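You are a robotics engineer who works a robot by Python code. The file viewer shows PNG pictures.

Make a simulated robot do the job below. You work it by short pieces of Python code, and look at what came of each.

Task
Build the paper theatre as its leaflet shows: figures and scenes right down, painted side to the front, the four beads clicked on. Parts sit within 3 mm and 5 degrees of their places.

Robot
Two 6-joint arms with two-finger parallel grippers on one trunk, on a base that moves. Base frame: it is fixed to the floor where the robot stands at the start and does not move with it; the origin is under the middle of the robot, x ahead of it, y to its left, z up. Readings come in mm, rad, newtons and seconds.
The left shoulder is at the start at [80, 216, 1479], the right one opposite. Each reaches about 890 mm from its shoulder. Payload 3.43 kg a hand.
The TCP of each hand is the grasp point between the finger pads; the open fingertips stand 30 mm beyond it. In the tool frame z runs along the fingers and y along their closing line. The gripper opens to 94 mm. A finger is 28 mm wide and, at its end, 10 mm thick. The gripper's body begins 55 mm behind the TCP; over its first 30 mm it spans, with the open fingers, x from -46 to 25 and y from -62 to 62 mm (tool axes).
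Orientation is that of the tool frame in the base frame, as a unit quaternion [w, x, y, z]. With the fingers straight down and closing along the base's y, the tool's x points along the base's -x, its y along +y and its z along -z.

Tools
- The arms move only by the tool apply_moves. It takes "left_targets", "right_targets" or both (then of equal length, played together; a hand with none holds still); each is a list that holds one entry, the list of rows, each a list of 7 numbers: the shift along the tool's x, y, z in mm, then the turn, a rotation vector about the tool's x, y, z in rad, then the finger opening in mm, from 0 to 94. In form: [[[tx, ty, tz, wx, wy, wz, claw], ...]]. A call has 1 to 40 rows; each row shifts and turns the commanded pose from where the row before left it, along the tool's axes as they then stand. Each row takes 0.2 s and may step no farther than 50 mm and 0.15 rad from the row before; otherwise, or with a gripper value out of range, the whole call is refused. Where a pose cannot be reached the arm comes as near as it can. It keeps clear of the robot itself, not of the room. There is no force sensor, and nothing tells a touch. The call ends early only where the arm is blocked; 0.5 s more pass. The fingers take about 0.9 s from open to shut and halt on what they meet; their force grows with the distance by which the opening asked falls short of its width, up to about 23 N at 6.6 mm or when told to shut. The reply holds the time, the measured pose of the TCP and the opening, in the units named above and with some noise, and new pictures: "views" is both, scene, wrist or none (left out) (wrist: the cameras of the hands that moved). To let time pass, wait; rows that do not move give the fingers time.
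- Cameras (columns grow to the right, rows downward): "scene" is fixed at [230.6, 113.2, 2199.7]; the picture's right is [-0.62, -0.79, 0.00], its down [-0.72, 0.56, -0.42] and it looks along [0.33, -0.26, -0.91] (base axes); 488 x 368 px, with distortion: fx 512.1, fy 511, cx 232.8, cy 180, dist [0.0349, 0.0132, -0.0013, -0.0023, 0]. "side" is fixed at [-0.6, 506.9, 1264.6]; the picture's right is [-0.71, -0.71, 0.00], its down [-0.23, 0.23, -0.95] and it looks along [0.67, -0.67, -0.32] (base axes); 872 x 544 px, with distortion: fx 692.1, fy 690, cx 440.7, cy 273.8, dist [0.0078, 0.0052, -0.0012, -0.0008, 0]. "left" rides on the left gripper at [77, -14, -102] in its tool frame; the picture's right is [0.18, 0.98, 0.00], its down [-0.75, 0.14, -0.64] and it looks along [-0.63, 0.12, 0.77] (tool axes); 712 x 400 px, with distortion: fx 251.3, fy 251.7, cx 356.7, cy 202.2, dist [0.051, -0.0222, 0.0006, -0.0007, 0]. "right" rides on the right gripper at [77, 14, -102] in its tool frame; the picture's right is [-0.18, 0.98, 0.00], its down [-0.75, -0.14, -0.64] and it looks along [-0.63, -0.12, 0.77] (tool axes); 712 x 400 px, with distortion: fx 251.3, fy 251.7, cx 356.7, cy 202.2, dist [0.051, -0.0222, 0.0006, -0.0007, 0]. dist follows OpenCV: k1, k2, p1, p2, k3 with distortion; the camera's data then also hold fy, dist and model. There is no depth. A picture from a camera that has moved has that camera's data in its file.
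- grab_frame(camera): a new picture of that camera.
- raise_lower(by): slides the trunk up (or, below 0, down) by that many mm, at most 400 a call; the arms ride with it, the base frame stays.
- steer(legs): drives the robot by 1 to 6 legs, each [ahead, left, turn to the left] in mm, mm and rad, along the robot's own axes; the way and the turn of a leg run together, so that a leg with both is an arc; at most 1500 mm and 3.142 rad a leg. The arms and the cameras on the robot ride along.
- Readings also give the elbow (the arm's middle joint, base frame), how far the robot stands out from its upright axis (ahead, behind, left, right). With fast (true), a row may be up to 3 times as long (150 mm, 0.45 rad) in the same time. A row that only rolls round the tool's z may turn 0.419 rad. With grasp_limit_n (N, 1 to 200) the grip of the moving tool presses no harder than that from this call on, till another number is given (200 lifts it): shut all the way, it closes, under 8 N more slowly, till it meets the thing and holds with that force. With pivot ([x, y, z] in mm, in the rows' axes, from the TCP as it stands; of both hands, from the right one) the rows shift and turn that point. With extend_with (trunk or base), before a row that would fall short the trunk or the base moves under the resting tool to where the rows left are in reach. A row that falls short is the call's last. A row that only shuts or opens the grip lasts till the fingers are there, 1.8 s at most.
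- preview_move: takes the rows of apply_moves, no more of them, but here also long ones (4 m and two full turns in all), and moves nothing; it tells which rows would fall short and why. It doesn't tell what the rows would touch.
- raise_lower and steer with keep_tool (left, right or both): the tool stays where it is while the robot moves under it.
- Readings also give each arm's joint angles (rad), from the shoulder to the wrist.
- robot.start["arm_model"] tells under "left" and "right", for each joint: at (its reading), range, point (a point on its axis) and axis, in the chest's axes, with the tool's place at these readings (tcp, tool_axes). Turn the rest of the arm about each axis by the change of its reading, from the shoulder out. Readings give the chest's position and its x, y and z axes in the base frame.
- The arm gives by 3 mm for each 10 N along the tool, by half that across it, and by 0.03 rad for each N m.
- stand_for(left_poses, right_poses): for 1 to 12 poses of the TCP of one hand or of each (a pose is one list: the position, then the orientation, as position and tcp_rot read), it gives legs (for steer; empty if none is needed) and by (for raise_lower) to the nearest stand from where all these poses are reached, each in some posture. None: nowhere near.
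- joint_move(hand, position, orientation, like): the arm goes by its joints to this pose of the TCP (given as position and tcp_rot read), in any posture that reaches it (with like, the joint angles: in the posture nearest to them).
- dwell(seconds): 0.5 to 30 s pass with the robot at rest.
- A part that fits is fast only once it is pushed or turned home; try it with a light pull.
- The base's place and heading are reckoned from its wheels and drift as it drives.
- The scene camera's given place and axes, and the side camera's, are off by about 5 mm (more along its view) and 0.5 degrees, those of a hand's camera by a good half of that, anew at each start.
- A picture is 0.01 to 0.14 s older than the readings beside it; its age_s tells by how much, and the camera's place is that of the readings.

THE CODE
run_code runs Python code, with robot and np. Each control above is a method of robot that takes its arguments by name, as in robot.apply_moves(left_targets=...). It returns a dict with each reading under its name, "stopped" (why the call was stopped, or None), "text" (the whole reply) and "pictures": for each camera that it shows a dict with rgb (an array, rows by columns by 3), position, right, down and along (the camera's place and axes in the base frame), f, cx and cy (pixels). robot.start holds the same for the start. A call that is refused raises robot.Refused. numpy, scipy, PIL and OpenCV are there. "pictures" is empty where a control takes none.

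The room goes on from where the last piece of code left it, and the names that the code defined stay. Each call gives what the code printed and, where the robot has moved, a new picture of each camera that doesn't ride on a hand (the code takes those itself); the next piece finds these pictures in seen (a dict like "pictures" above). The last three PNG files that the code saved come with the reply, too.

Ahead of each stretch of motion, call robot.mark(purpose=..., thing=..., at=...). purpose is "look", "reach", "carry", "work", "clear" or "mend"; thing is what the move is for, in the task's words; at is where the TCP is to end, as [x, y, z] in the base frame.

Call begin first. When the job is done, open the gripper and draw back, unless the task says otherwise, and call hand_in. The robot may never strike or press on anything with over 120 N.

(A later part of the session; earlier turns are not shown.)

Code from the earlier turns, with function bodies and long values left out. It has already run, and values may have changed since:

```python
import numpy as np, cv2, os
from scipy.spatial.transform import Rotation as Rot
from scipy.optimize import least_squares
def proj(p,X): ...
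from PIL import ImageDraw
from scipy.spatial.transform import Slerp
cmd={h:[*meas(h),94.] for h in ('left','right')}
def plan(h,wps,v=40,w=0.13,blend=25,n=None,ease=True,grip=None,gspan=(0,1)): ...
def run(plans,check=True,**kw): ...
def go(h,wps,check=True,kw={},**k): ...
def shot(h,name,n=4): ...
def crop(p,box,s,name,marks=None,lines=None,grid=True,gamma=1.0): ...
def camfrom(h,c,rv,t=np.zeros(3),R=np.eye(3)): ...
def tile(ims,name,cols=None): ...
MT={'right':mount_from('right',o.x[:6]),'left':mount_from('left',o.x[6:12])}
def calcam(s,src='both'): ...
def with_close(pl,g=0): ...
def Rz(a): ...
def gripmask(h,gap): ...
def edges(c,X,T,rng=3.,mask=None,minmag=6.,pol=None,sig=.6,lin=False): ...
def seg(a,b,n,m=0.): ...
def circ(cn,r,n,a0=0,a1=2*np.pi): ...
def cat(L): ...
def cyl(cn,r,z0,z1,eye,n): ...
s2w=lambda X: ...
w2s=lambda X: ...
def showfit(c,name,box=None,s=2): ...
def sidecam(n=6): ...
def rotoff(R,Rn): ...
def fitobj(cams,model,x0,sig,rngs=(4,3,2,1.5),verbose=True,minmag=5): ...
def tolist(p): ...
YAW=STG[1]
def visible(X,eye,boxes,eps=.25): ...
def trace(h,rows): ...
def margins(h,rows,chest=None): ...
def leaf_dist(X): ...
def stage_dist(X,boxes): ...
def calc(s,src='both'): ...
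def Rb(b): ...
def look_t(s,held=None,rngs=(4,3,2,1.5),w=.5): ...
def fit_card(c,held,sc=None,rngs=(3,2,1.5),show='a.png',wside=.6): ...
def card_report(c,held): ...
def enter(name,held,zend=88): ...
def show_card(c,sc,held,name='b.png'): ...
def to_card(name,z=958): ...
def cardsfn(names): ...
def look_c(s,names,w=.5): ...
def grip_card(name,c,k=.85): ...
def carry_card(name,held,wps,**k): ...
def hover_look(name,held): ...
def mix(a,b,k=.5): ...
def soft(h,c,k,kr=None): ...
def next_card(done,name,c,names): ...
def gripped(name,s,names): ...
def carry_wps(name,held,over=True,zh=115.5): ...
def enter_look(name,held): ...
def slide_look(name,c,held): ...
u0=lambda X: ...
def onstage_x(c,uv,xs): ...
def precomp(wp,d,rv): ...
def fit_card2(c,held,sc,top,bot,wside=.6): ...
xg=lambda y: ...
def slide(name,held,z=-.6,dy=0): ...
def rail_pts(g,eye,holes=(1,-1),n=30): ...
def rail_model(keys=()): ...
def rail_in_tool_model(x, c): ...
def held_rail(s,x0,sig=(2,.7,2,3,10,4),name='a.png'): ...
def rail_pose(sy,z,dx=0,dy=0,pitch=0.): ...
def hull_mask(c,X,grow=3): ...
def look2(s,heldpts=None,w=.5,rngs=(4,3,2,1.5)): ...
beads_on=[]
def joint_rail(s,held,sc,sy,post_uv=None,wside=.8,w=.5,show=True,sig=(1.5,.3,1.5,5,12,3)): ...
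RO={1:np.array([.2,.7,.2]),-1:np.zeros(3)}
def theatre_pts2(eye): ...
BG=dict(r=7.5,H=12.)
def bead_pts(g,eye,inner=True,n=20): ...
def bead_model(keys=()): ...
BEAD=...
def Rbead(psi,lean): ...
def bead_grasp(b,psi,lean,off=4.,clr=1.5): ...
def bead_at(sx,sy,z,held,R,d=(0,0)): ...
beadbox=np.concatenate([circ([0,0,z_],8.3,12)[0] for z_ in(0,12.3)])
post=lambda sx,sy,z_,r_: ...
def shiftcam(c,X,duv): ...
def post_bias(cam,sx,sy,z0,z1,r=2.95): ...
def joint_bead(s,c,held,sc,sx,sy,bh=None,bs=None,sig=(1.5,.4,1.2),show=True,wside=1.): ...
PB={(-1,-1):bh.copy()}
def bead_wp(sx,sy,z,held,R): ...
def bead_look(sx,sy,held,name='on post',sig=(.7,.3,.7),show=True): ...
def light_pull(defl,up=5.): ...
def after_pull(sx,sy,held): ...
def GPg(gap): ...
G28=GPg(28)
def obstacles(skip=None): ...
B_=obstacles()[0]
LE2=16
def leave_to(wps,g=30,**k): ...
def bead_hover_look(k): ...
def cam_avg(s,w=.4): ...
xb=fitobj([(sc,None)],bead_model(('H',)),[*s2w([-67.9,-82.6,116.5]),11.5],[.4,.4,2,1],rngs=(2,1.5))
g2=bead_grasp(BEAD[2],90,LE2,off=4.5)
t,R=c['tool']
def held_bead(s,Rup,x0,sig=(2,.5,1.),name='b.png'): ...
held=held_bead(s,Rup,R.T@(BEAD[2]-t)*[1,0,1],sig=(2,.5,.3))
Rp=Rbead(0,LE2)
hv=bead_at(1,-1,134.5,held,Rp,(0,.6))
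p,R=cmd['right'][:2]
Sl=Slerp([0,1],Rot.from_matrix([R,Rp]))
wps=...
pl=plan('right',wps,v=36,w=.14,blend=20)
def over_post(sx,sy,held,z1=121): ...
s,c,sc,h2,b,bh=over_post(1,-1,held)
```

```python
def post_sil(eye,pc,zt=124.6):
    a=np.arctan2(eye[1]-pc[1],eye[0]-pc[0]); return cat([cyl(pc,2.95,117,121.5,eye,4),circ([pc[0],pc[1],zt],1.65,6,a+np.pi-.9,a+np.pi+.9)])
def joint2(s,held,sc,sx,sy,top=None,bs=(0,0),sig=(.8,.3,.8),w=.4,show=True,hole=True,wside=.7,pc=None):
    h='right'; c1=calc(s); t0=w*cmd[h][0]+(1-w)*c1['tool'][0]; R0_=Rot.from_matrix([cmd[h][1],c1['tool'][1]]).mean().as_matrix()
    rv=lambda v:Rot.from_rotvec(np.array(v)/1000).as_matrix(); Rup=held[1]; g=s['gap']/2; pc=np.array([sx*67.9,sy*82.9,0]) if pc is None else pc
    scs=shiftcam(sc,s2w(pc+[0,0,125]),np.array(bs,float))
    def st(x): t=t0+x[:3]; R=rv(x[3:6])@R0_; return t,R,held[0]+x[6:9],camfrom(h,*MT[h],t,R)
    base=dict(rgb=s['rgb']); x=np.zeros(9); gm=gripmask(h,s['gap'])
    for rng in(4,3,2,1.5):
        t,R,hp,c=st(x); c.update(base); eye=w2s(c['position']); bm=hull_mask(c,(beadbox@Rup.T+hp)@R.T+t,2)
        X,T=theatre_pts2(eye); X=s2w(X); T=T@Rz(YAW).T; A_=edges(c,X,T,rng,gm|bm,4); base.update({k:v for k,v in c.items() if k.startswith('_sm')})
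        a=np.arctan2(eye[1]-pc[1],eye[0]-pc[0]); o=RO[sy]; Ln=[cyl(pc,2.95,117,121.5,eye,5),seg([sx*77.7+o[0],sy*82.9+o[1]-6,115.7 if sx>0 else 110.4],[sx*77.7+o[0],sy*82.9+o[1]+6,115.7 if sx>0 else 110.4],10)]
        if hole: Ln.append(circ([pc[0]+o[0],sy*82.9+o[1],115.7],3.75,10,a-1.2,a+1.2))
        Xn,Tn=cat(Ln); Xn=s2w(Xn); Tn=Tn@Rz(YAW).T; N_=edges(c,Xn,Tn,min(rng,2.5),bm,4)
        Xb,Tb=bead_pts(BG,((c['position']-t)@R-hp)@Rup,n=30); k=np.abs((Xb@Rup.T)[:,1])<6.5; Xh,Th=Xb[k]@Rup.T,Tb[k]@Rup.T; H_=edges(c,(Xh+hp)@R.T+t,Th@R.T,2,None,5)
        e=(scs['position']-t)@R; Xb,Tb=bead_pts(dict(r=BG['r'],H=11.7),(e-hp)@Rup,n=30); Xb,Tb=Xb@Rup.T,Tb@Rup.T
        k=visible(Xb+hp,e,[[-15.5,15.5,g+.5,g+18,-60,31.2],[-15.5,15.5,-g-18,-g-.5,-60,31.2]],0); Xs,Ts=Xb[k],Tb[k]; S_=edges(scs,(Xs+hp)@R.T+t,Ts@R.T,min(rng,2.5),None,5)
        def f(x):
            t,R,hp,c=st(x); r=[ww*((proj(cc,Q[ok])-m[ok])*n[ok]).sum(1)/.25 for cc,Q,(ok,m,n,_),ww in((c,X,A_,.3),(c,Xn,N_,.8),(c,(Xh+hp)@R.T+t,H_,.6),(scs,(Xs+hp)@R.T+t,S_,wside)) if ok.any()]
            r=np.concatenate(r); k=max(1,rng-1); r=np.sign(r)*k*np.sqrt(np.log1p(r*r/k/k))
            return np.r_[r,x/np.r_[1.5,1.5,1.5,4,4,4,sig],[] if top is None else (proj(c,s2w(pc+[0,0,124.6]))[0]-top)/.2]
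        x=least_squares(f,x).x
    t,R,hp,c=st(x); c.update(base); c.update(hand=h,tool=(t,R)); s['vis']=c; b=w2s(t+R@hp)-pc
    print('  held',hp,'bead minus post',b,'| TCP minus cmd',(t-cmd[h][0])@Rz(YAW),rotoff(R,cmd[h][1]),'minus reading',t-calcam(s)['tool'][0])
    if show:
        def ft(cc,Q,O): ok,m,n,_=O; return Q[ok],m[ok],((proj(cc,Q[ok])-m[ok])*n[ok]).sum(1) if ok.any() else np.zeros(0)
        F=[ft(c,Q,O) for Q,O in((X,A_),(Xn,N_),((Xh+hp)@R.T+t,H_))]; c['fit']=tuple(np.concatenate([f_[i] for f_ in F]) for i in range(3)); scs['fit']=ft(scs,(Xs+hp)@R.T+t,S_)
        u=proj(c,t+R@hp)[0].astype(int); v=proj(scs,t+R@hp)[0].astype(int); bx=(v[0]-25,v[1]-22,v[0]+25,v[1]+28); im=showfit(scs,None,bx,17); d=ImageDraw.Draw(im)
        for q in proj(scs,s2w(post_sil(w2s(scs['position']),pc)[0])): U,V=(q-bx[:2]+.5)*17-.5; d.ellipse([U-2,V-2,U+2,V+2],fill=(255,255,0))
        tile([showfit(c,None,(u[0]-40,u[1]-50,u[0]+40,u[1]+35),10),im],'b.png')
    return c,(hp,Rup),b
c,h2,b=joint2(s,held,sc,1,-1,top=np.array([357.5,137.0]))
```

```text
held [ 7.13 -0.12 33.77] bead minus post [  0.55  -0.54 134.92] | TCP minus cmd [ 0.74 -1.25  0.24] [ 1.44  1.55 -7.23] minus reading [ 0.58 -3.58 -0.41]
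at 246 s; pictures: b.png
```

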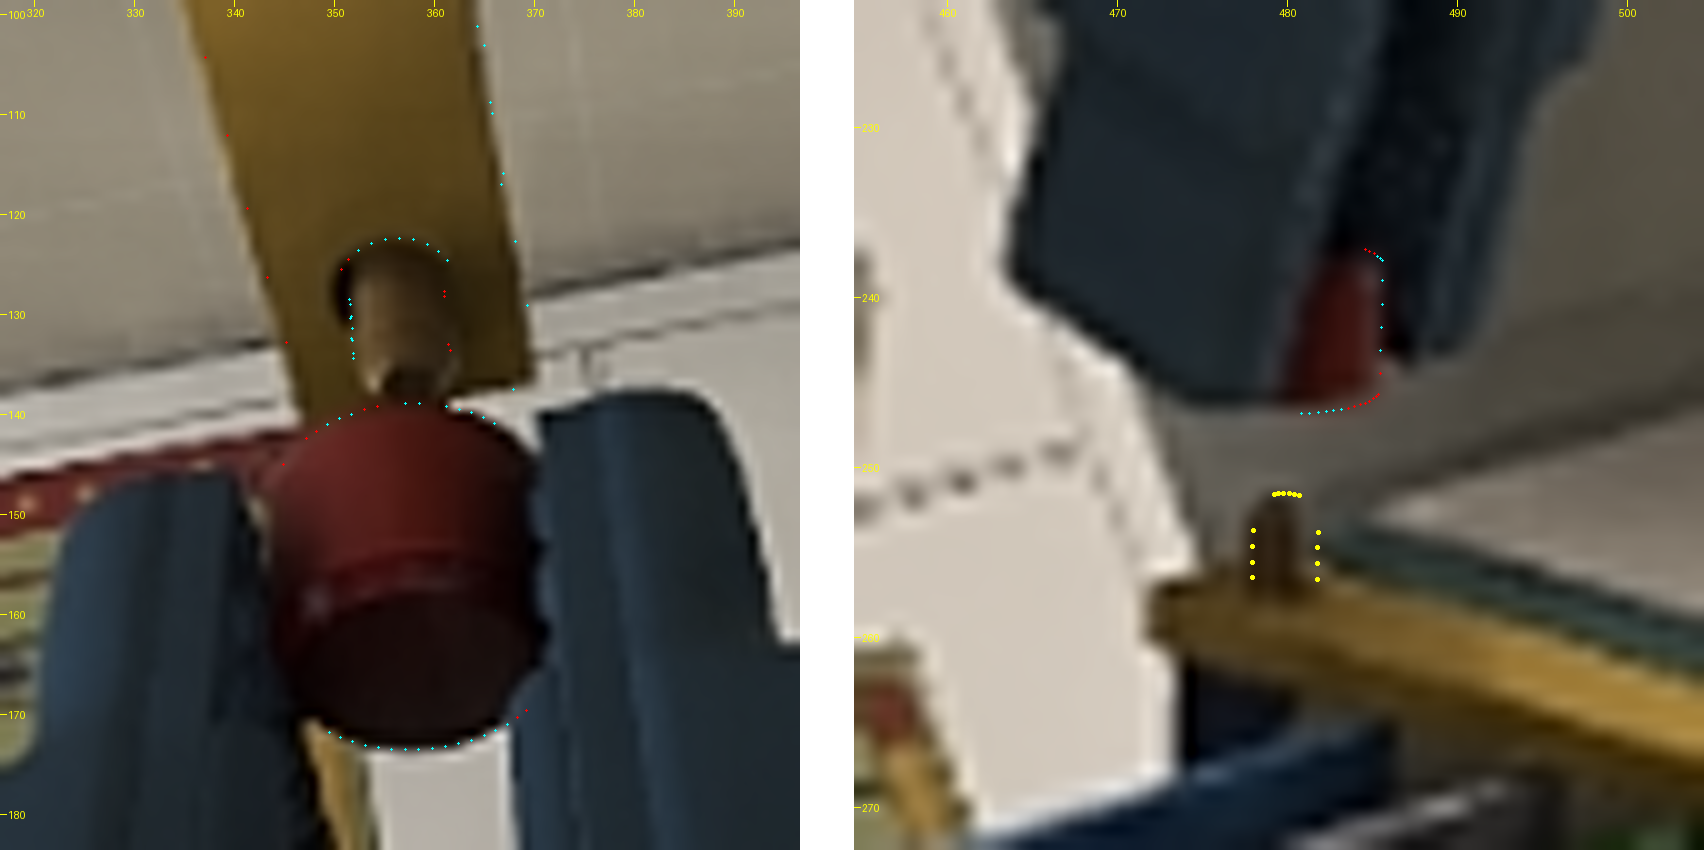

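```python
BS={(1,-1):(-.45,.1)}
c,h2,b=joint2(s,held,sc,1,-1,top=np.array([357.5,137.0]),bs=BS[(1,-1)],show=False)
held=h2; PB[(1,-1)]=np.zeros(3); soft('right',c,.75,.5)
wps=[bead_wp(1,-1,129,held,Rp),bead_wp(1,-1,122,held,Rp)]
robot.mark(purpose='carry',thing='second bead',at=tolist(wps[-1][0])); go('right',wps,v=3.5,blend=2)
def look_j(sx,sy,held,name='on post',**k):
    s=shot('right',name,n=5); sc=sidecam(8); c,h,b=joint2(s,held,sc,sx,sy,bs=BS.get((sx,sy),(0,0)),**k); return s,c,h,b
s,c,h2,b=look_j(1,-1,held,sig=(.3,.2,.3))
```

```text
held [ 7.4  -0.16 33.33] bead minus post [ -0.07  -0.56 135.52] | TCP minus cmd [ 0.49 -1.19  0.49] [ 0.06  1.03 -8.31] minus reading [ 0.33 -3.51 -0.17]
right t 247.8 at [ 678.1 -255.4  980.4] off cmd [0.23 4.09 2.32] gap 15.5 q [0.272, -0.072, 0.0, 1.906, 0.07, -1.562, -0.237] chest z 1494.9 stopped None
shot 119 on post cam in tool [  78.39   14.38 -102.31]
  held [ 7.41 -0.3  33.27] bead minus post [ -0.23   0.99 123.53] | TCP minus cmd [-0.23  1.06  1.46] [ 1.91 -0.61 -3.6 ] minus reading [ 0.37 -3.1  -0.71]
at 248 s; pictures: scene, side, b.png
```

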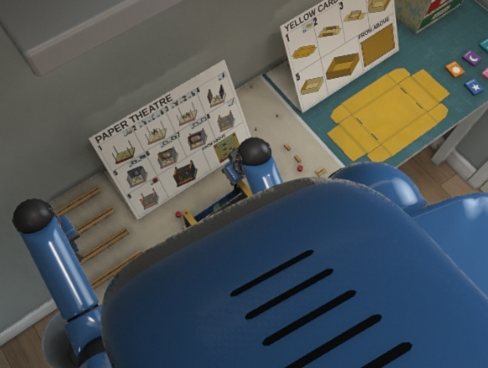

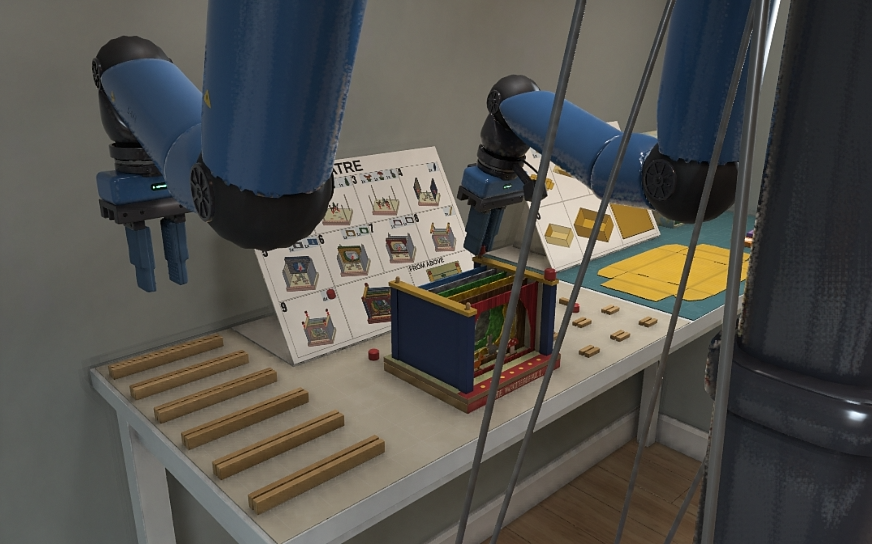

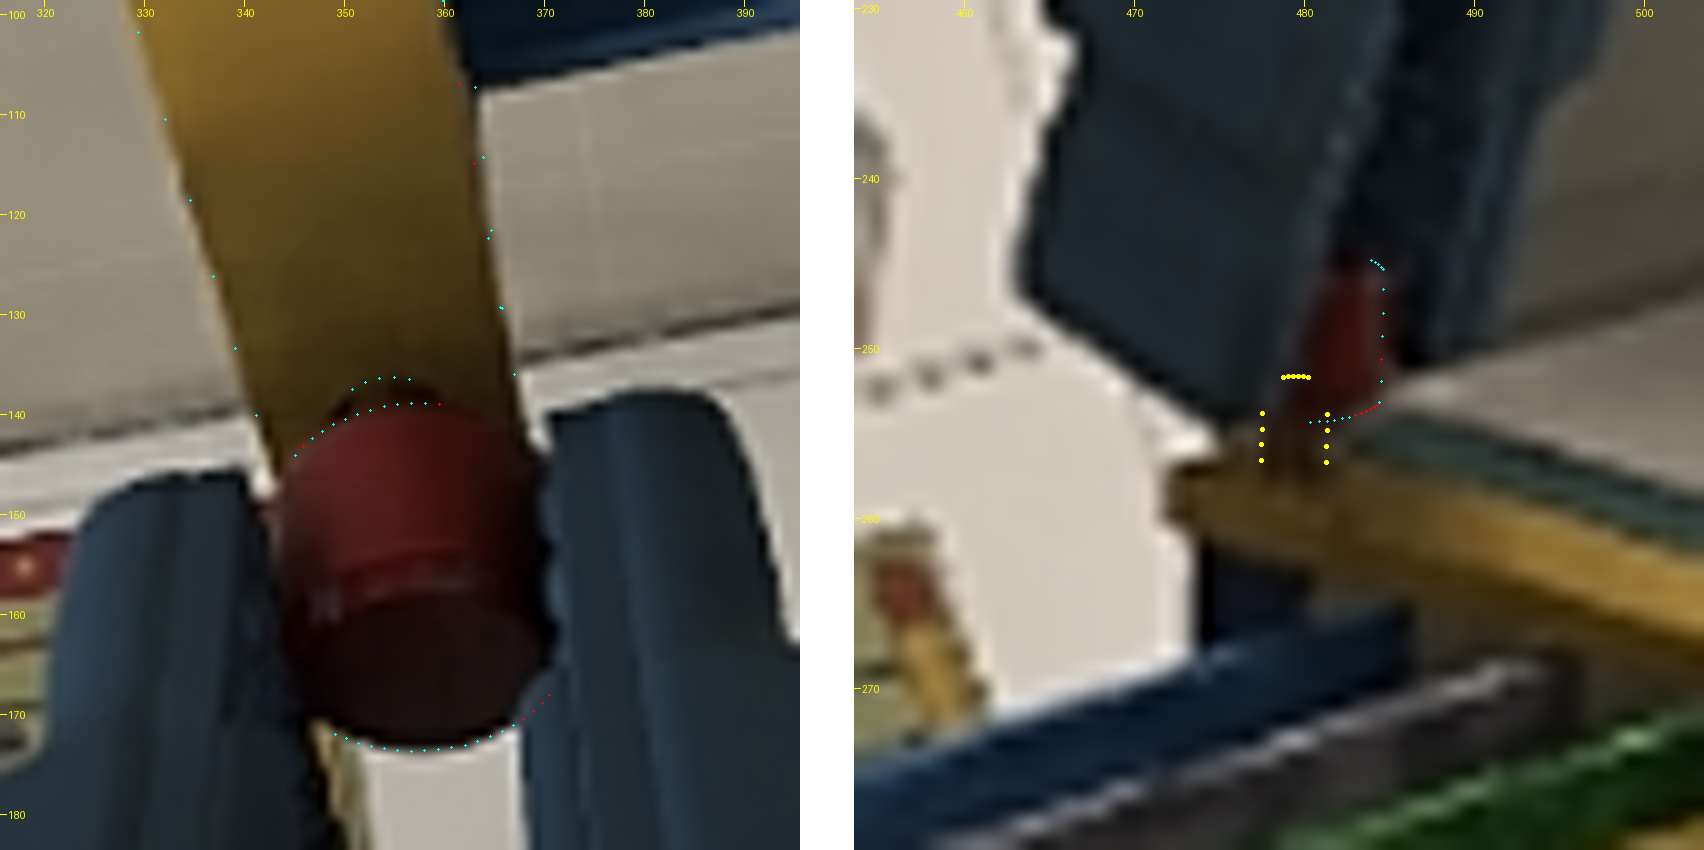

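```python
s,c,h2,b=look_j(1,-1,held,sig=(.3,.2,.3))
showfit(c,'a.png',(0,0,712,400),2)
print(w2s(cmd['right'][0]+cmd['right'][1]@held[0]))
```

```text
shot 120 on post cam in tool [  78.39   14.38 -102.31]
  held [ 7.4  -0.29 33.27] bead minus post [ -0.2    1.   123.51] | TCP minus cmd [-0.2   1.06  1.45] [ 1.99 -0.59 -3.48] minus reading [ 0.39 -3.1  -0.72]
[ 67.9 -82.9 122. ]
at 248 s; pictures: b.png, a.png
```

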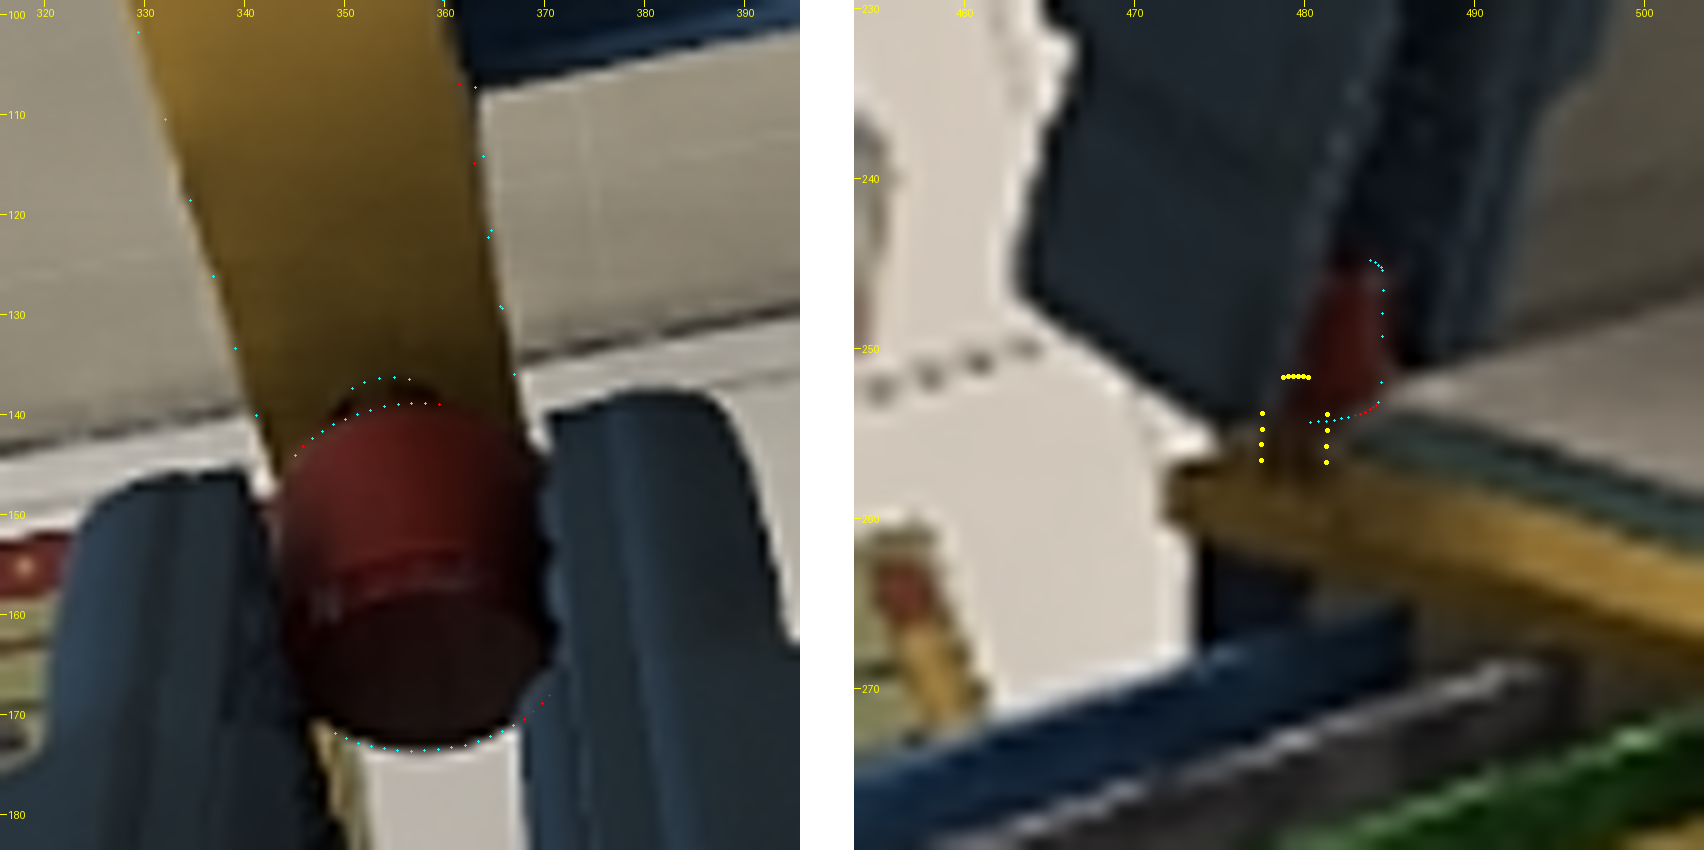

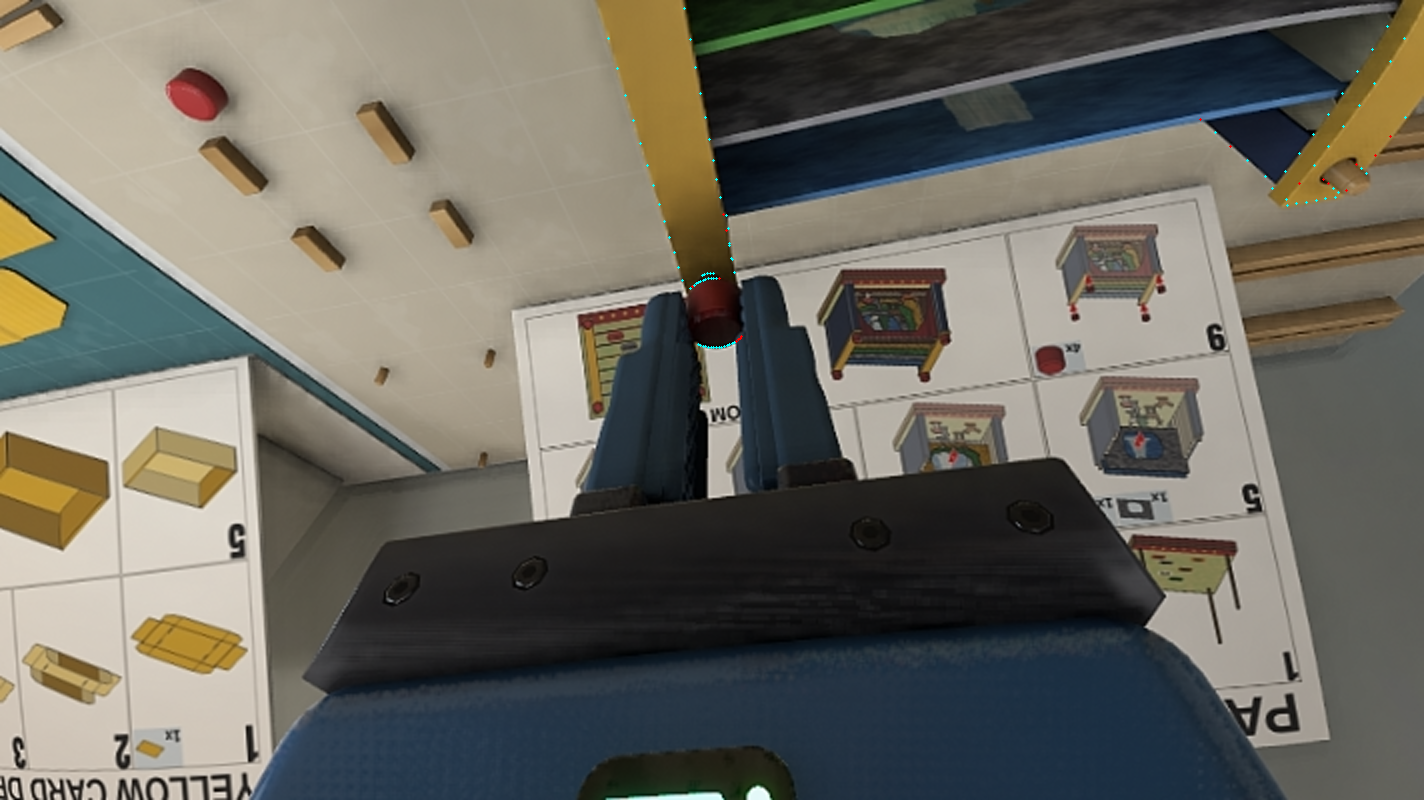

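```python
Rp=cmd['right'][1]
p,_=bead_at(1,-1,121,held,Rp,(0.1,-0.9))
robot.mark(purpose='carry',thing='bead',at=tolist(p))
go('right',[(p,None)],n=2)
s,c,h2,b=look_j(1,-1,held,sig=(.3,.2,.3))
```

```text
right t 248.5 at [ 677.3 -256.8  978.8] off cmd [-0.64  3.59  1.72] gap 15.5 q [0.279, -0.073, 0.0, 1.904, 0.075, -1.555, -0.243] chest z 1494.9 stopped None
shot 121 on post cam in tool [  77.54   15.74 -102.1 ]
  held [ 7.36 -0.21 33.29] bead minus post [  0.47   0.49 122.14] | TCP minus cmd [0.25 1.37 1.08] [ 1.84 -2.82  0.82] minus reading [ 1.26 -2.81 -0.57]
at 248 s; pictures: scene, side, b.png
```

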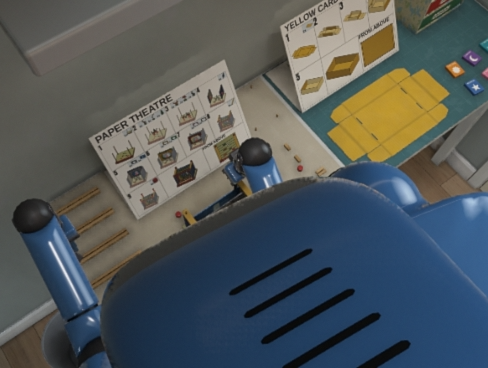

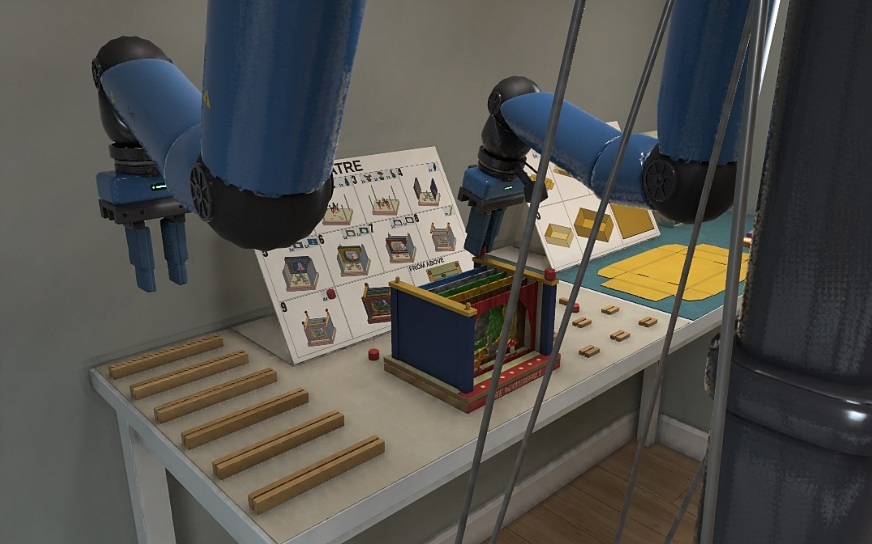

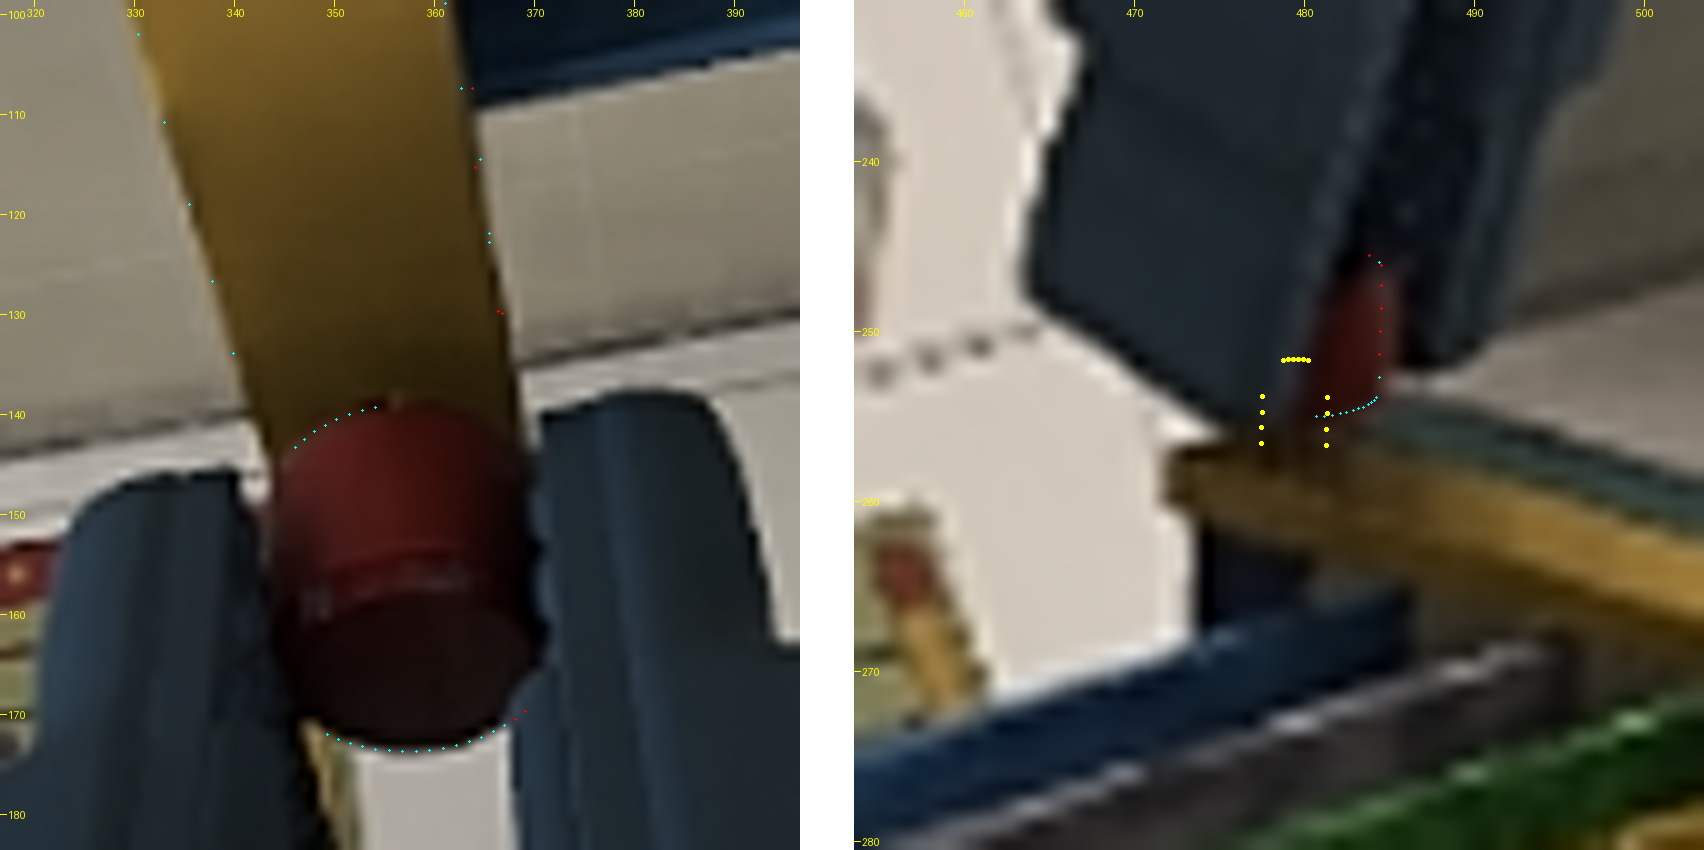

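```python
p,_=bead_at(1,-1,111.0,held,Rp,(0.0,-0.7))
robot.mark(purpose='work',thing='bead',at=tolist(p+[0,0,5.5]))
go('right',[(p,None)],v=2.5)
s,c,h2,b=look_j(1,-1,held,name='pressed',sig=(.3,.2,.3),hole=False)
```

```text
right t 249.8 at [ 677.4 -256.   972.6] off cmd [-0.45  4.19  5.52] gap 15.6 q [0.279, -0.075, 0.0, 1.885, 0.077, -1.529, -0.246] chest z 1495.2 stopped None
shot 122 pressed cam in tool [  78.07   14.34 -101.92]
  held [ 6.81 -0.35 32.15] bead minus post [ -0.38   0.2  115.82] | TCP minus cmd [-0.8   1.69  3.5 ] [-18.14  -4.85  -3.48] minus reading [ 0.26 -2.33 -1.8 ]
at 250 s; pictures: scene, side, b.png
```

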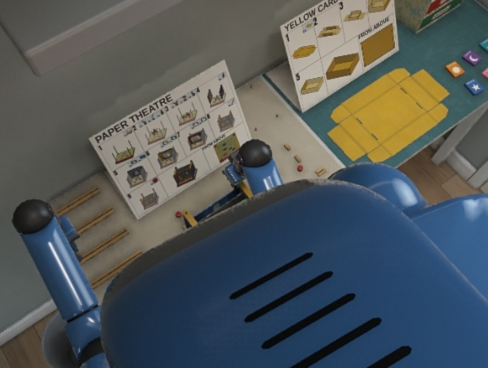

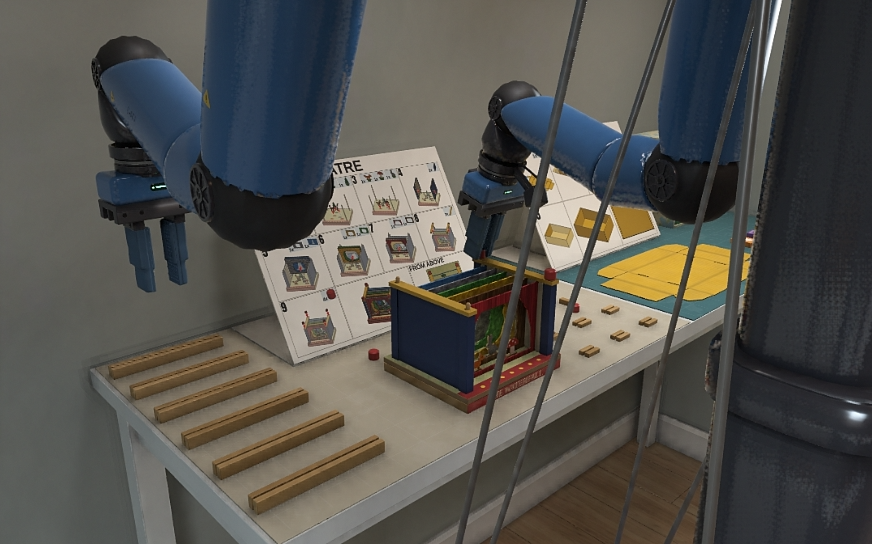

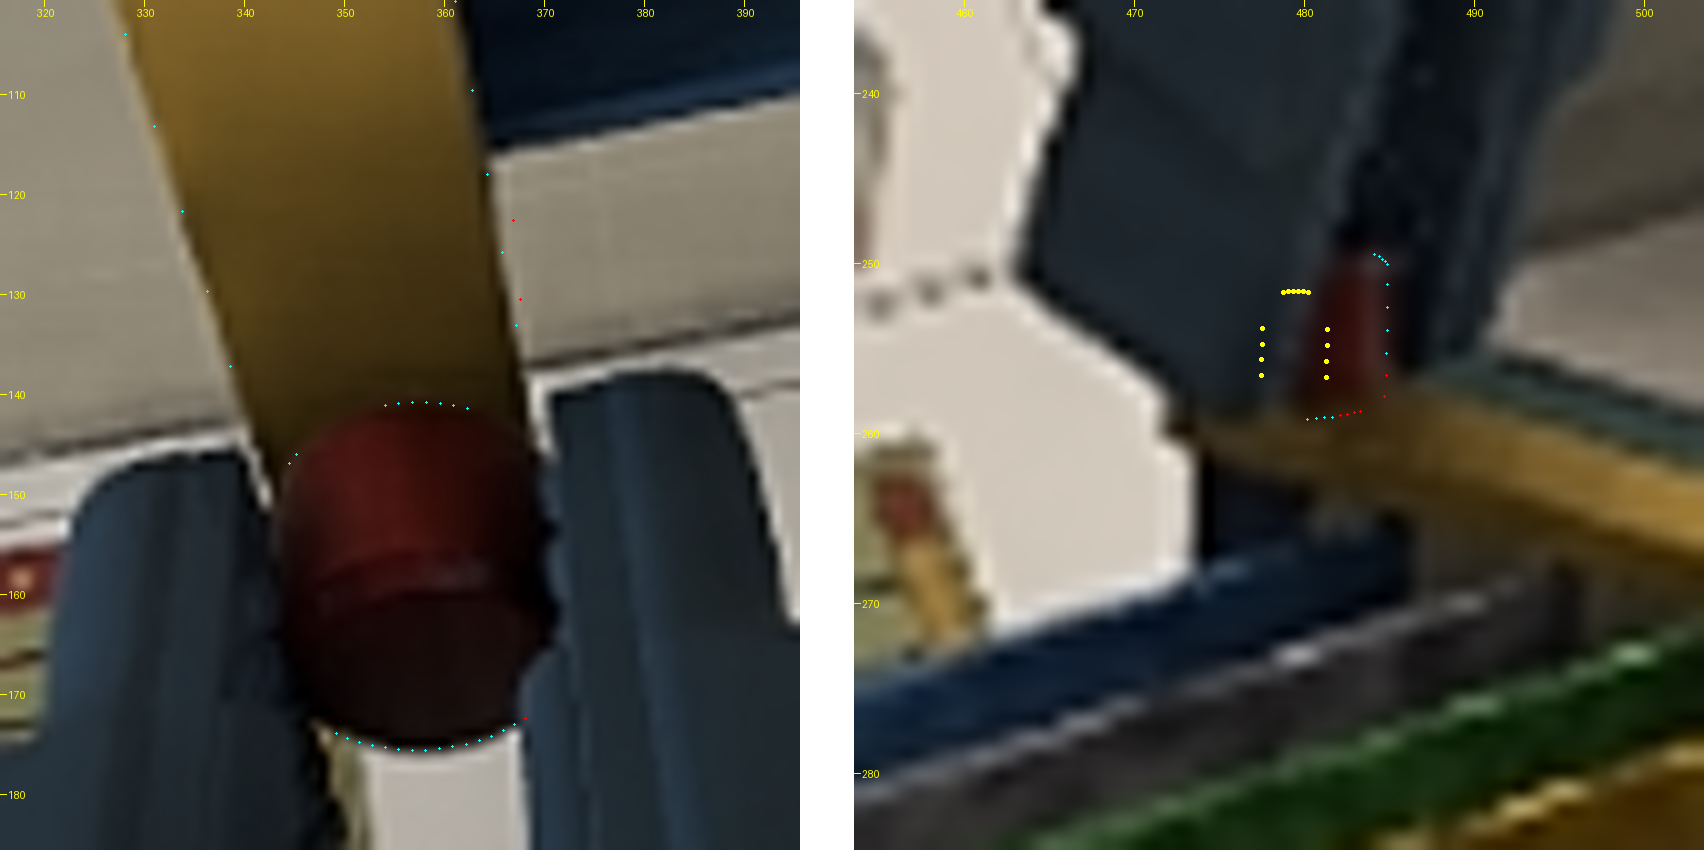

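```python
held=h2
light_pull(3.8)
s,c=after_pull(1,-1,held)
```

```text
right t 250.4 at [ 677.5 -256.   972.5] off cmd [-0.35  4.19  1.62] gap 15.5 q [0.278, -0.075, 0.0, 1.888, 0.075, -1.536, -0.244] chest z 1492.8 stopped None
right t 252.0 at [ 677.7 -255.9  977. ] off cmd [-0.15  4.29  1.12] gap 16.7 q [0.281, -0.07, 0.0, 1.89, 0.079, -1.552, -0.246] chest z 1495.0 stopped None
shot 123 pulled cam in tool [  78.08   13.05 -100.7 ]
fit d [ 0.11 -0.04 -1.55  9.35 -1.55 -1.72] n 66 med err 0.16 inl 0.83
  TCP [ 65.85 -82.68 152.11] minus cmd [ 0.02  0.76 -1.78] [12.86 -1.28  1.25] minus reading [ 0.57 -3.08 -2.07]
at 252 s; pictures: scene, side, b.png
```

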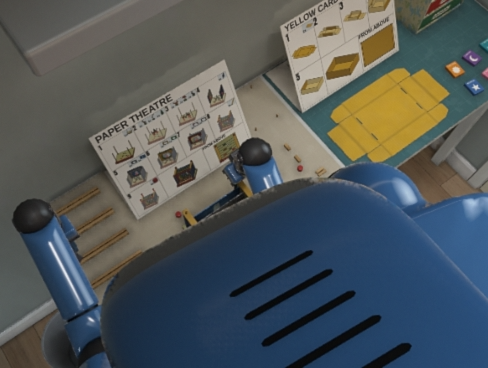

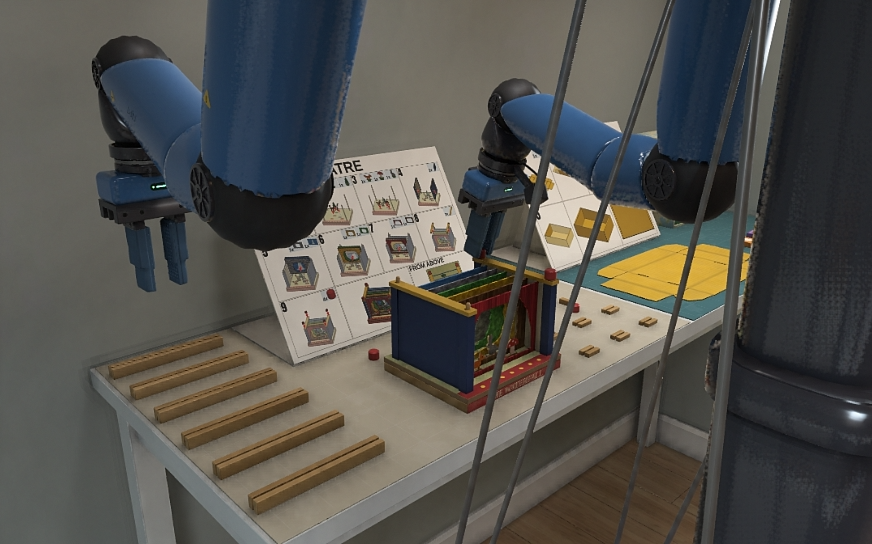

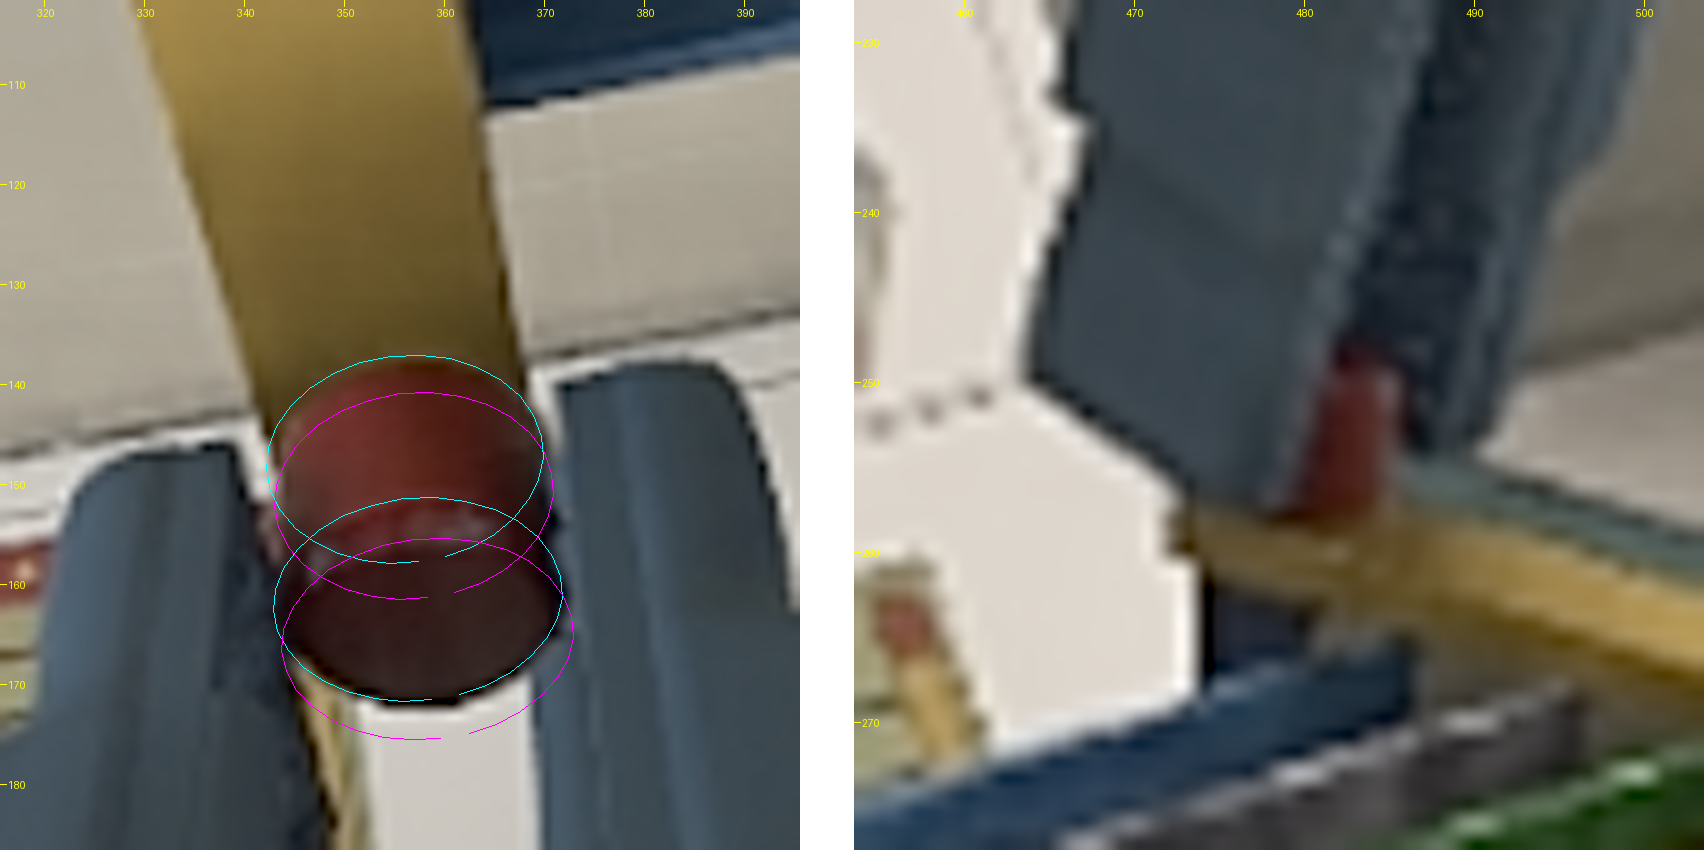

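```python
beads_on.append((1,-1)); B_=obstacles()[0]
print(BEAD)
b4=BEAD[4]*[1,1,0]+[0,0,800.7]
pg,Rg=bead_grasp(b4,-22,0,off=4)
p0=cmd['right'][0].copy(); R0c=cmd['right'][1]
wps=[(p0+[0,0,26],None),(p0+[-8,-60,26],Rbead(-6,11)),(pg+[0,20,75],Rg),(pg+[0,0,32],Rg)]
g_=cmd['right'][2]; cmd['right'][2]=30
pl=plan('right',wps); cmd['right'][2]=g_
print(len(pl[0]))
print([round(stage_dist(G28@R.T+p,B_),1) for p,R in trace('right',pl[0])])
print([round(leaf_dist(G28@R.T+p).min(),1) for p,R in trace('right',pl[0])])
margins('right',pl[0])
print(robot.preview_move(right_targets=[pl[0]])['text'][:200])
print(G28.min(0),G28.max(0))
```

```text
{1: array([743. , -94.9, 800.7]), 2: array([ 652.5, -303.9,  801.3]), 3: array([ 630.82, -390.54,  800.7 ]), 4: array([ 637.73, -471.06,  802.52])}
9
[np.float64(10.9), np.float64(18.5), np.float64(39.9), np.float64(67.1), np.float64(90.2), np.float64(108.2), np.float64(126.5), np.float64(134.1), np.float64(138.8)]
[np.float64(163.7), np.float64(170.4), np.float64(170.2), np.float64(164.4), np.float64(158.3), np.float64(152.3), np.float64(146.2), np.float64(140.1), np.float64(138.6)]
q6 [1.61 1.68 1.71 1.69 1.65 1.61 1.54 1.44 1.39]
d max 622.4910564850961
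every row is in reach
[ -46.  -52. -190.] [105.  52.  30.]
at 252 s; pictures: scene, side
```

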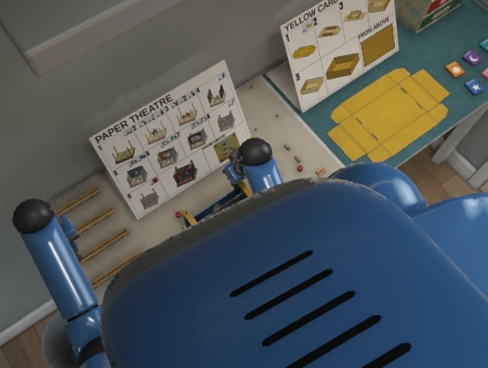

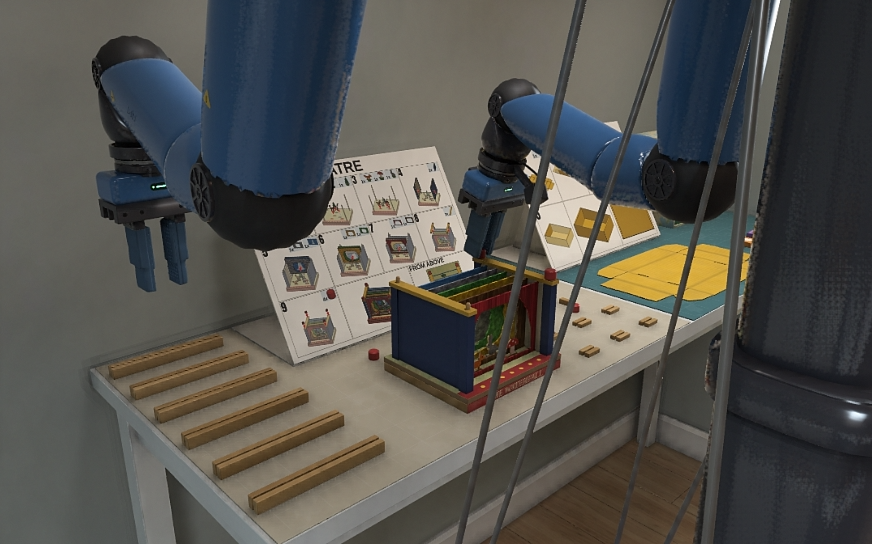

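```python
wps=[(p0+[0,0,32],None),(p0+[-8,-60,32],Rbead(-6,11)),(pg+[0,20,75],Rg),(pg+[0,0,32],Rg)]
robot.mark(purpose='reach',thing='bead',at=tolist(pg))
leave_to(wps,blend=18)
s=shot('right','bead4 hover',n=5); c=cam_avg(s)
x=fitobj([(c,gripmask('right',s['gap']))],bead_model(),b4,[4,4,.05],rngs=(8,6,4,3,2,1.5)); print(x)
u=proj(c,x[:3]+[0,0,6])[0].astype(int); showfit(c,'b.png',(u[0]-45,u[1]-35,u[0]+45,u[1]+45),8); showfit(c,'a.png',(0,0,712,400),2)
sc=sidecam(10)
T_=[]
for sx,sy in beads_on:
    seat=s2w([sx*67.9,sy*82.9,116.5]); v=proj(sc,seat)[0].astype(int)
    T_.append(crop(sc,(v[0]-20,v[1]-22,v[0]+20,v[1]+18),18,None,gamma=.7,lines=[proj(sc,circ(seat+[0,0,z_],8.2,30)[0]) for z_ in(0,11.3)]))
tile(T_,'c.png')
```

```text
right t 255.1 at [ 641.9 -468.5  861.6] off cmd [ 0.5   4.16 -2.6 ] gap 30.7 q [0.735, 0.312, 0.0, 1.077, 0.003, -1.391, -0.328] chest z 1495.0 stopped None
shot 124 bead4 hover cam in tool [  77.57   14.42 -103.33]
  reading minus cmd [ 0.43  1.11 -2.77] [ 3.08 -1.98  8.25]
obj [ 639.66 -470.12  800.71] n 50 med 0.15 inl 0.98
[ 639.66 -470.12  800.71]
at 255 s; pictures: scene, side, b.png, a.png, c.png
```

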